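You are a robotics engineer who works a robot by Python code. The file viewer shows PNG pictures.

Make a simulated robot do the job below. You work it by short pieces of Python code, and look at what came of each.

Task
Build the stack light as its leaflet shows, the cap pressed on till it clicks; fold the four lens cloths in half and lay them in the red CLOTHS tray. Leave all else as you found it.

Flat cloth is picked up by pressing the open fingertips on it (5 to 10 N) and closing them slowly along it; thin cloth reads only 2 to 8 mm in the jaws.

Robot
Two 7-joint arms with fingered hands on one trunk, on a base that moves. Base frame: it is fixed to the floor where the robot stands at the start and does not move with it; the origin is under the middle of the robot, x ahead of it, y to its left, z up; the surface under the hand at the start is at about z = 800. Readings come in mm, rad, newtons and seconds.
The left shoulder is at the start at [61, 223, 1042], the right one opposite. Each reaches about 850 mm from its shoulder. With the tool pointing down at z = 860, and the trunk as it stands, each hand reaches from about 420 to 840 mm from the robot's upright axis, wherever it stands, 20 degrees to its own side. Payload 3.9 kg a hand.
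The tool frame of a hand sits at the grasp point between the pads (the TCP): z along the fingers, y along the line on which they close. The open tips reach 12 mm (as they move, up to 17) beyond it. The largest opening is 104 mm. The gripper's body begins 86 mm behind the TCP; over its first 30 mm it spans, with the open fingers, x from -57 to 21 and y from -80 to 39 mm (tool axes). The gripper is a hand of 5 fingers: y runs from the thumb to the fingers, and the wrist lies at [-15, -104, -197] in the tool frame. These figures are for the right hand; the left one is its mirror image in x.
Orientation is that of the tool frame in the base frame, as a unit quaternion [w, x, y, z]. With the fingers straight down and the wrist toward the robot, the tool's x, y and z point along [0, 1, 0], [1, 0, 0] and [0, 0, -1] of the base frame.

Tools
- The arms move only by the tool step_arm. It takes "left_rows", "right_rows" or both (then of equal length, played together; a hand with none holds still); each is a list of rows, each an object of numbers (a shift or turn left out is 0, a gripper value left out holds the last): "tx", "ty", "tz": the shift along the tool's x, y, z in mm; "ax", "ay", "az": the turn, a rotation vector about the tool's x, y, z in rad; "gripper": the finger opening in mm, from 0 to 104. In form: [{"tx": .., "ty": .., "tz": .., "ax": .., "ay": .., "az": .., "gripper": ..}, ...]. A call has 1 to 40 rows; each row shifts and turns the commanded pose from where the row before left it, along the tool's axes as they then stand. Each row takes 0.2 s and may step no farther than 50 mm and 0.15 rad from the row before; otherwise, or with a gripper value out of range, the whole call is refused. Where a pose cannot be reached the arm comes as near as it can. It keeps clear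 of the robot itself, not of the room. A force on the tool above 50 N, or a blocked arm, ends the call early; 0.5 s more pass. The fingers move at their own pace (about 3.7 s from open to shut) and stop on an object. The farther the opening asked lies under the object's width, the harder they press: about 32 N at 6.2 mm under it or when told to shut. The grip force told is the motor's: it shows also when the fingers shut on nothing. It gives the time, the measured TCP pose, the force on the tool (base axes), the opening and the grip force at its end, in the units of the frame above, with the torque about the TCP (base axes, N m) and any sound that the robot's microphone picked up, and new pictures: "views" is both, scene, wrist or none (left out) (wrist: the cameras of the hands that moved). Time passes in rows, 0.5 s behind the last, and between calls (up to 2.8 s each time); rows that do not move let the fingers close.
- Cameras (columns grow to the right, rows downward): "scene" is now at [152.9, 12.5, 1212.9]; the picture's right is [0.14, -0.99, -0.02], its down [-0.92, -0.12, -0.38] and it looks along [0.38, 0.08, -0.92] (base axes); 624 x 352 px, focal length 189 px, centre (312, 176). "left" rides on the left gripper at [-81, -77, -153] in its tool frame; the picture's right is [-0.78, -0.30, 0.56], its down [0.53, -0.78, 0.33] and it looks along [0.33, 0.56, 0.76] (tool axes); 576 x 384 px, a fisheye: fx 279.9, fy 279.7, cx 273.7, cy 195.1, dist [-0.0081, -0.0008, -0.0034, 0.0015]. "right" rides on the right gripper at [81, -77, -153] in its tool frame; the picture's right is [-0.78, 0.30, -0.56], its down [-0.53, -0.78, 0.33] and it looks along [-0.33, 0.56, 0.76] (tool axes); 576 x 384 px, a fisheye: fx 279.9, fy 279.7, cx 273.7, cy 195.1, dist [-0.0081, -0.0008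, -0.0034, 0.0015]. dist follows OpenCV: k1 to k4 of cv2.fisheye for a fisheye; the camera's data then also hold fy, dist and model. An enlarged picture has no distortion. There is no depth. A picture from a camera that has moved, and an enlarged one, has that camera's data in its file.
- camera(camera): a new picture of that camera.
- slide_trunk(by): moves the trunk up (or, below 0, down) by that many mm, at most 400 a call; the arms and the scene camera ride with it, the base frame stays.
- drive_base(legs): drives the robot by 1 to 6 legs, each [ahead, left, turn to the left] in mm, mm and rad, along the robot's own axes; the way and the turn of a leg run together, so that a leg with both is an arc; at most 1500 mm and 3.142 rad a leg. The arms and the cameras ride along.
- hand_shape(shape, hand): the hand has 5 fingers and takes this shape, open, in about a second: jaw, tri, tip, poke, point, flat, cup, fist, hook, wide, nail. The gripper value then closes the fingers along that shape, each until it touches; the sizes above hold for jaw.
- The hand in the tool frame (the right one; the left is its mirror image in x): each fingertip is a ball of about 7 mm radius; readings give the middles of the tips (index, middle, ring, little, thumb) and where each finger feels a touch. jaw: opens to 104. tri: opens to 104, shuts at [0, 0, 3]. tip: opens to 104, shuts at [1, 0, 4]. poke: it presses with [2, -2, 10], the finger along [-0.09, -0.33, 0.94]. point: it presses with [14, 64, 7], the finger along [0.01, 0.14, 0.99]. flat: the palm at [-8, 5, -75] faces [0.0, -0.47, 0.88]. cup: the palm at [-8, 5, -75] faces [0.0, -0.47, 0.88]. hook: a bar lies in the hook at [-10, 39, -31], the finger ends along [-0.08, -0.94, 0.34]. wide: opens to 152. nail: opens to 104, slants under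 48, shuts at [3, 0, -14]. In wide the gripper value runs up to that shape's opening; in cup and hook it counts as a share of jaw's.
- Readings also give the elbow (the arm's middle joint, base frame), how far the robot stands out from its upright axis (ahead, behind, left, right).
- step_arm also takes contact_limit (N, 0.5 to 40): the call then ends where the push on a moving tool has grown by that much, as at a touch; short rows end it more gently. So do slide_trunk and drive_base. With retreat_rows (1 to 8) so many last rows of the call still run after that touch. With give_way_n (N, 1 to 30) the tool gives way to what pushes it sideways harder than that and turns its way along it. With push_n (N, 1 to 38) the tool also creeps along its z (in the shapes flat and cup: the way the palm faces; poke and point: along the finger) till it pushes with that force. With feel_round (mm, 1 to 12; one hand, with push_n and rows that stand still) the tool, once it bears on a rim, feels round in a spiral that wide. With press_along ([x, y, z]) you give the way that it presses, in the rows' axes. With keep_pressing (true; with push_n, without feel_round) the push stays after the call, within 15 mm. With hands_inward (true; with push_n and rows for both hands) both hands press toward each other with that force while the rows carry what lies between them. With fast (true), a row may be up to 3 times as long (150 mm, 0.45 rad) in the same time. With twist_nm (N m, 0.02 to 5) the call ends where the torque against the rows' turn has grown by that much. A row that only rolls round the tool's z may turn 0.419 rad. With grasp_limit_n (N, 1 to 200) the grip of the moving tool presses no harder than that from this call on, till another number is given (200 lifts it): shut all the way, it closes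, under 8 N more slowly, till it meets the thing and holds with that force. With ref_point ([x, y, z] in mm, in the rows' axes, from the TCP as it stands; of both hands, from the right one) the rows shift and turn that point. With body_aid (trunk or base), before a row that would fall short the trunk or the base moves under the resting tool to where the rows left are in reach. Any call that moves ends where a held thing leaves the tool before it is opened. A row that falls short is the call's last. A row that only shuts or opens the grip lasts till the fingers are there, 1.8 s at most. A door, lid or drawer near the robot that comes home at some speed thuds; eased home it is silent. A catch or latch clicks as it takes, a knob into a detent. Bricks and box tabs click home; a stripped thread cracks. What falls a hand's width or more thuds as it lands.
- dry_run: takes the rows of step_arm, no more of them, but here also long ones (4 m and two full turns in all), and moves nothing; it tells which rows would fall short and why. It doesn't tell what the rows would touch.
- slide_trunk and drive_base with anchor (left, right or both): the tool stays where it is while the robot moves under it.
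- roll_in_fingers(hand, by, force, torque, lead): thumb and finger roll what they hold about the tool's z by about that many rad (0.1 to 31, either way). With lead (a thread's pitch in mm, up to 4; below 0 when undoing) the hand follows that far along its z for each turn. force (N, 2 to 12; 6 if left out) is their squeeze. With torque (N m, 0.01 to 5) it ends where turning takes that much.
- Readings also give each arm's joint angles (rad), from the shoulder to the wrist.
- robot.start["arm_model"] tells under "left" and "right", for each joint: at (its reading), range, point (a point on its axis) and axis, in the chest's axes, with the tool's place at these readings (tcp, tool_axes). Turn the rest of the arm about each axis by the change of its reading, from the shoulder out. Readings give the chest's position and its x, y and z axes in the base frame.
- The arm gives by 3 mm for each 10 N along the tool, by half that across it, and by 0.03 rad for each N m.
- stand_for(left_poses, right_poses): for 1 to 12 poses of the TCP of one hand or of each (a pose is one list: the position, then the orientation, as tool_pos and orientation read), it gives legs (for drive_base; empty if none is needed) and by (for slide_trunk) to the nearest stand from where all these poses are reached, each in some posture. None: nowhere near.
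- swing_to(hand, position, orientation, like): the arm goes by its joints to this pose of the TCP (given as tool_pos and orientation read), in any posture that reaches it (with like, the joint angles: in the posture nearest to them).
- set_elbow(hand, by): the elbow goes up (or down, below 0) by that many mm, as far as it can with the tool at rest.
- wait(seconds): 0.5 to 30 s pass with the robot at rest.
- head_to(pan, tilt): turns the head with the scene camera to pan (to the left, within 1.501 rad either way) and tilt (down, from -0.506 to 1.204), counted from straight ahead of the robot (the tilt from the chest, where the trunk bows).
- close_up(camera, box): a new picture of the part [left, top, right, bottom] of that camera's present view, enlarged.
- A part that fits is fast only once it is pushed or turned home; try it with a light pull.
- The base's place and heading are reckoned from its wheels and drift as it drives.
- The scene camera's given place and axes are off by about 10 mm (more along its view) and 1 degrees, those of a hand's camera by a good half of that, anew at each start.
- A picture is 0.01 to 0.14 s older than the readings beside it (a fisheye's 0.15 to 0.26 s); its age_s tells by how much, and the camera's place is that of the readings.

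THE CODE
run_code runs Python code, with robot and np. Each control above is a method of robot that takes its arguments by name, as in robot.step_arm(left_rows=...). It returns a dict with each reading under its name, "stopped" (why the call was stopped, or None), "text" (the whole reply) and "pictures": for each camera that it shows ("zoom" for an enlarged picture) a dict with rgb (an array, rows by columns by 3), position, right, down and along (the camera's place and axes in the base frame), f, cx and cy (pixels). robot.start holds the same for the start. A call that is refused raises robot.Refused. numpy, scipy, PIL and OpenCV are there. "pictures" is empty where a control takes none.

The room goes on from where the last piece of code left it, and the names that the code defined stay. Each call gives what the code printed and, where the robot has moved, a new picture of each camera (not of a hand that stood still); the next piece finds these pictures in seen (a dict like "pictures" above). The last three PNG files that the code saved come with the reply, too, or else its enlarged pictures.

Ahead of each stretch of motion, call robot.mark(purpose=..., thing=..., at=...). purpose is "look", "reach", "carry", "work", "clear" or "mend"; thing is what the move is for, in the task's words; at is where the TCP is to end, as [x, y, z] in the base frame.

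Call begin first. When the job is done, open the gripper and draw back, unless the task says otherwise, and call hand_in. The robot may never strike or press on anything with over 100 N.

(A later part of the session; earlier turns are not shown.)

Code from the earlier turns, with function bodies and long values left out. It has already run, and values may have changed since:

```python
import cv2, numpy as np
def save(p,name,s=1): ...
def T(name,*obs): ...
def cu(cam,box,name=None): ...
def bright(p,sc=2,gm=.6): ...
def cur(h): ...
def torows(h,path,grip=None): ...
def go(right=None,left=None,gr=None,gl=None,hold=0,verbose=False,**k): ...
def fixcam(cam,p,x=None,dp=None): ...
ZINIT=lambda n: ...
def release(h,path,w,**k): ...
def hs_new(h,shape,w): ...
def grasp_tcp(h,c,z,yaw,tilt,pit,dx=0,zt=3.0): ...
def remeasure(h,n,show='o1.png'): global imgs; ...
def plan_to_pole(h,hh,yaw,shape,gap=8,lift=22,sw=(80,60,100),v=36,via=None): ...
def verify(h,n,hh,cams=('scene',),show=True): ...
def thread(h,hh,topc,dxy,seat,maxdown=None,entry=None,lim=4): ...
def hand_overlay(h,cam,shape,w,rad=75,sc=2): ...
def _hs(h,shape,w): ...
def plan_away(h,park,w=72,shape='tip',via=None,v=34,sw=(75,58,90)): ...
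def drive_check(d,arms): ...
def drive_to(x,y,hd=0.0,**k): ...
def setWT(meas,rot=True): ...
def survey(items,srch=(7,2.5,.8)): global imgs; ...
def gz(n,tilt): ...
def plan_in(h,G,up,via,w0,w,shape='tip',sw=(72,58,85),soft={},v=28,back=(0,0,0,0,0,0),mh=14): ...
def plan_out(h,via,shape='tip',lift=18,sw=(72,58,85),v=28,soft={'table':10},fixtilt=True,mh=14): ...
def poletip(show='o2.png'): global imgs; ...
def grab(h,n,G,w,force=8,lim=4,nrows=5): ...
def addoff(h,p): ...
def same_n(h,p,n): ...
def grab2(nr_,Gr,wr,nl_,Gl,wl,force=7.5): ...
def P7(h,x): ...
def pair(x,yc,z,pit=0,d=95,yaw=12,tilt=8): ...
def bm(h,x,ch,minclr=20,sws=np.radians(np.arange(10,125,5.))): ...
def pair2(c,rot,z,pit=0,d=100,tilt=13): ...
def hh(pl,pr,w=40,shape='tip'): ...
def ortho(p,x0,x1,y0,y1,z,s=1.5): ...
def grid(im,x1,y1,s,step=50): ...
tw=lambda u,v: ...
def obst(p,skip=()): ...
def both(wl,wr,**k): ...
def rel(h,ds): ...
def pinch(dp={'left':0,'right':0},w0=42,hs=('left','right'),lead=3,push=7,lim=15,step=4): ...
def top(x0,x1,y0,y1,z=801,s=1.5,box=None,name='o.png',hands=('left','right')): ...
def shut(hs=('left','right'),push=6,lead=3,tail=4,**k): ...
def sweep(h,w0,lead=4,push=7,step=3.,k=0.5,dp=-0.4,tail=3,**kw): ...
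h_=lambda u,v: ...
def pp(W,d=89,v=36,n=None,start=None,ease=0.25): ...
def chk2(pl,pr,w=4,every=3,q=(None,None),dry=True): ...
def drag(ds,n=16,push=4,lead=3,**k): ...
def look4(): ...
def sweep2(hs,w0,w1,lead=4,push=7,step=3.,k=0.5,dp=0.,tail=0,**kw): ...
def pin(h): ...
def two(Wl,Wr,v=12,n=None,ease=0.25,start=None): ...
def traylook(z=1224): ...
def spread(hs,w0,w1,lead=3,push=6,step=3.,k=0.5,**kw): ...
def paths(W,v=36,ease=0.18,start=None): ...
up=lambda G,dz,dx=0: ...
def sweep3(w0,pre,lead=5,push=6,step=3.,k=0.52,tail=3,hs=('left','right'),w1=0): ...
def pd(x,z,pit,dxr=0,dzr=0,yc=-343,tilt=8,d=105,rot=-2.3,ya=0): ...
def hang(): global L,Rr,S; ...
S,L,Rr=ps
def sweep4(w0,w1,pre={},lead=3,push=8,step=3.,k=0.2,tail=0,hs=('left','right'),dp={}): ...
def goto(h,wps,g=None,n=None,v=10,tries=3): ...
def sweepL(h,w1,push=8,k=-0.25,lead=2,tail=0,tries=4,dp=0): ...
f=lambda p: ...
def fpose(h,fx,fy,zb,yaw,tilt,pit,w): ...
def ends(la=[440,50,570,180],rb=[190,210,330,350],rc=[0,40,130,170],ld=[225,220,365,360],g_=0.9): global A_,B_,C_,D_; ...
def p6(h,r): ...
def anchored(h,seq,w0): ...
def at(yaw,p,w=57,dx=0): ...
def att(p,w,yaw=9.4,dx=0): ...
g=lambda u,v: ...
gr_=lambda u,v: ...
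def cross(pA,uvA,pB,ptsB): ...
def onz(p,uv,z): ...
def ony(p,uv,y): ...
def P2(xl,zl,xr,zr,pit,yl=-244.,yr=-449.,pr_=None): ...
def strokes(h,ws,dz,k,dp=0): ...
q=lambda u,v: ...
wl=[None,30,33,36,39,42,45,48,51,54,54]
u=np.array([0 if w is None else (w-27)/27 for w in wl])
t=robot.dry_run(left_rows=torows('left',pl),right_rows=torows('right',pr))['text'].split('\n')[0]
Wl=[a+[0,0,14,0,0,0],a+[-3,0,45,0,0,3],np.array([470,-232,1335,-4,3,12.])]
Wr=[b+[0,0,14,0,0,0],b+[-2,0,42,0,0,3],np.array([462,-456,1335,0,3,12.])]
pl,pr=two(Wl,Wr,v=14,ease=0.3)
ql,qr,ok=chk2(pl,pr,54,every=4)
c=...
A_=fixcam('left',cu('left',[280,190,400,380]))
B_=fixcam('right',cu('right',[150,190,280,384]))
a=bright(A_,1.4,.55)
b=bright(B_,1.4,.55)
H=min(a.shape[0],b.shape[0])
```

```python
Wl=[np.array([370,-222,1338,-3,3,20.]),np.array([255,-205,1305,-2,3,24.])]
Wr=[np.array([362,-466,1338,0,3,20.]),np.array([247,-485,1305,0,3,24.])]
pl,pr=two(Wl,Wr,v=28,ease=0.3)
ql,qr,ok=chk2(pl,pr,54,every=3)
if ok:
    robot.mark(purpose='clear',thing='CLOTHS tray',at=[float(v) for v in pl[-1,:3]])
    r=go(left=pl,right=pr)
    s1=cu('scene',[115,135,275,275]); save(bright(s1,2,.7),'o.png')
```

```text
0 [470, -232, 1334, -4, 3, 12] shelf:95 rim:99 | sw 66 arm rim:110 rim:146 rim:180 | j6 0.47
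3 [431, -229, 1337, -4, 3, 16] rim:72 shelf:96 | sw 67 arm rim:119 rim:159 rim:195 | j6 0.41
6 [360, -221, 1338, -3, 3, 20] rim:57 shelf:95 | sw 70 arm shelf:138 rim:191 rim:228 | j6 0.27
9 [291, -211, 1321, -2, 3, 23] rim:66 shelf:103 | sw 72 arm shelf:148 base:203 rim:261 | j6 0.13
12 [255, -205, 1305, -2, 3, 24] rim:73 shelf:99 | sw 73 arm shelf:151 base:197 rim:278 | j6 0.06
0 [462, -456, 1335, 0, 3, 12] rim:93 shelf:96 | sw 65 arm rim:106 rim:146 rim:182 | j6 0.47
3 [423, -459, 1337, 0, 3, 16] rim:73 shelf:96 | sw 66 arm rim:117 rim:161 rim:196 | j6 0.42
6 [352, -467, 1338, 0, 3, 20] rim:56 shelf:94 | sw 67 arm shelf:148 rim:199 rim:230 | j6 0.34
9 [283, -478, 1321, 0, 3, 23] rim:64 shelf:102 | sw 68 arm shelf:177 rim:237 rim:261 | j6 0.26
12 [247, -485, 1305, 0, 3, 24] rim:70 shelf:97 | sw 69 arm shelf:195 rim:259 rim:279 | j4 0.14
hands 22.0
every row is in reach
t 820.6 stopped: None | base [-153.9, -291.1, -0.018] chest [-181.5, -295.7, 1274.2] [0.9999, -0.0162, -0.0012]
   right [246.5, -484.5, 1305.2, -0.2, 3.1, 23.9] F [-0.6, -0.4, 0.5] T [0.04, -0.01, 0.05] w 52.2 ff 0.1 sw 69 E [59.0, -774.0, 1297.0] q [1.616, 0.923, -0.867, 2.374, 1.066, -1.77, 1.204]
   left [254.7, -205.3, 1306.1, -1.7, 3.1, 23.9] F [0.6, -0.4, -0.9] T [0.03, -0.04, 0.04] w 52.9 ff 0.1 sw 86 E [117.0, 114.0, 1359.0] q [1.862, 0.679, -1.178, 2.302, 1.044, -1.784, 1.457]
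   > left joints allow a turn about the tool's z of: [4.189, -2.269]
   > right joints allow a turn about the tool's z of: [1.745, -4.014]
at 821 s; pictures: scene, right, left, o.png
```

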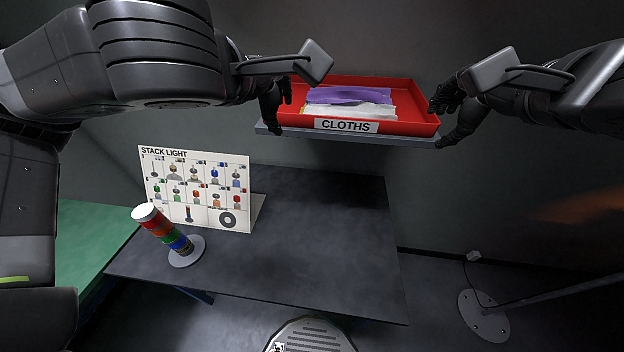

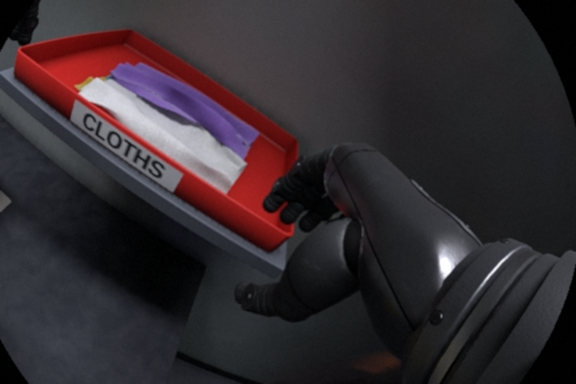

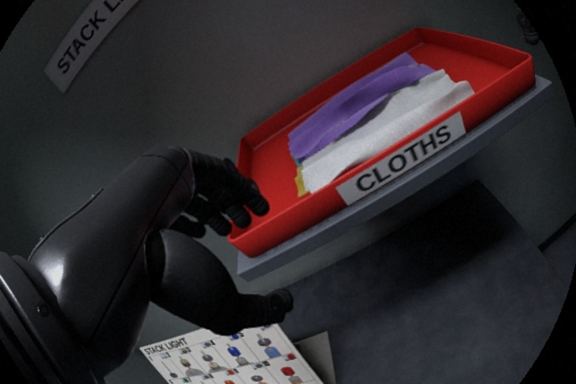

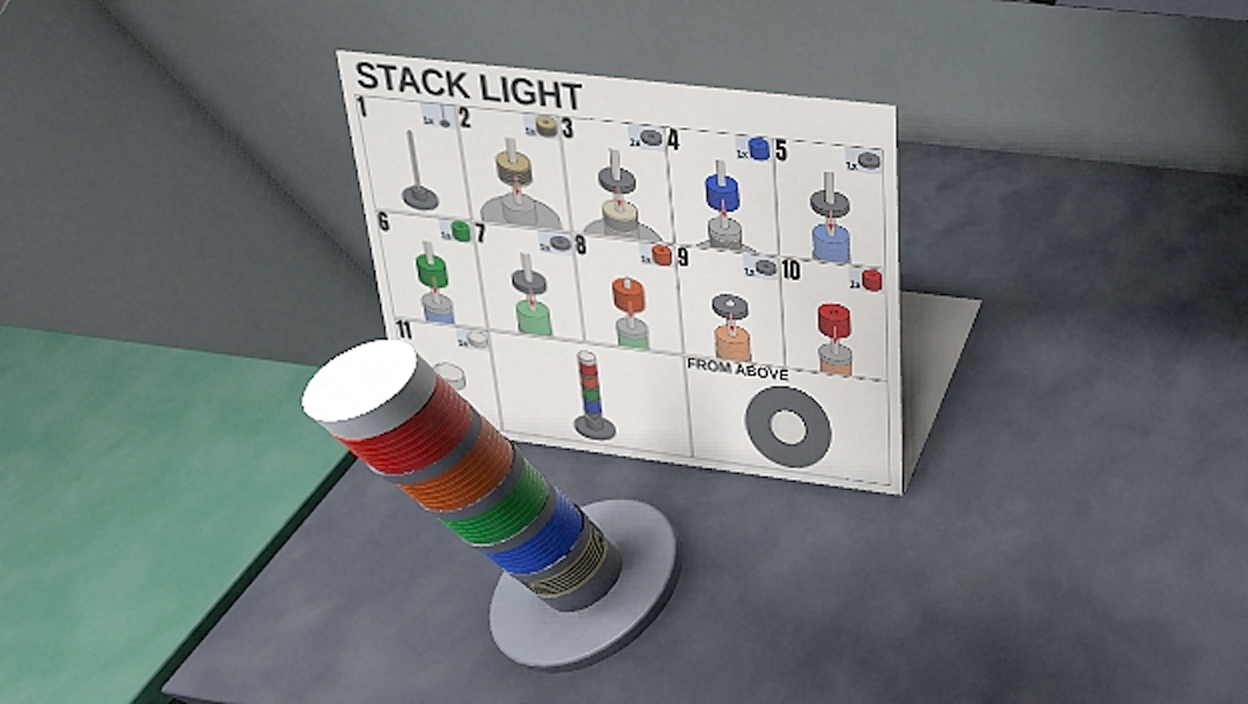

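Request:
hand_in()

```text
Handed in.
```

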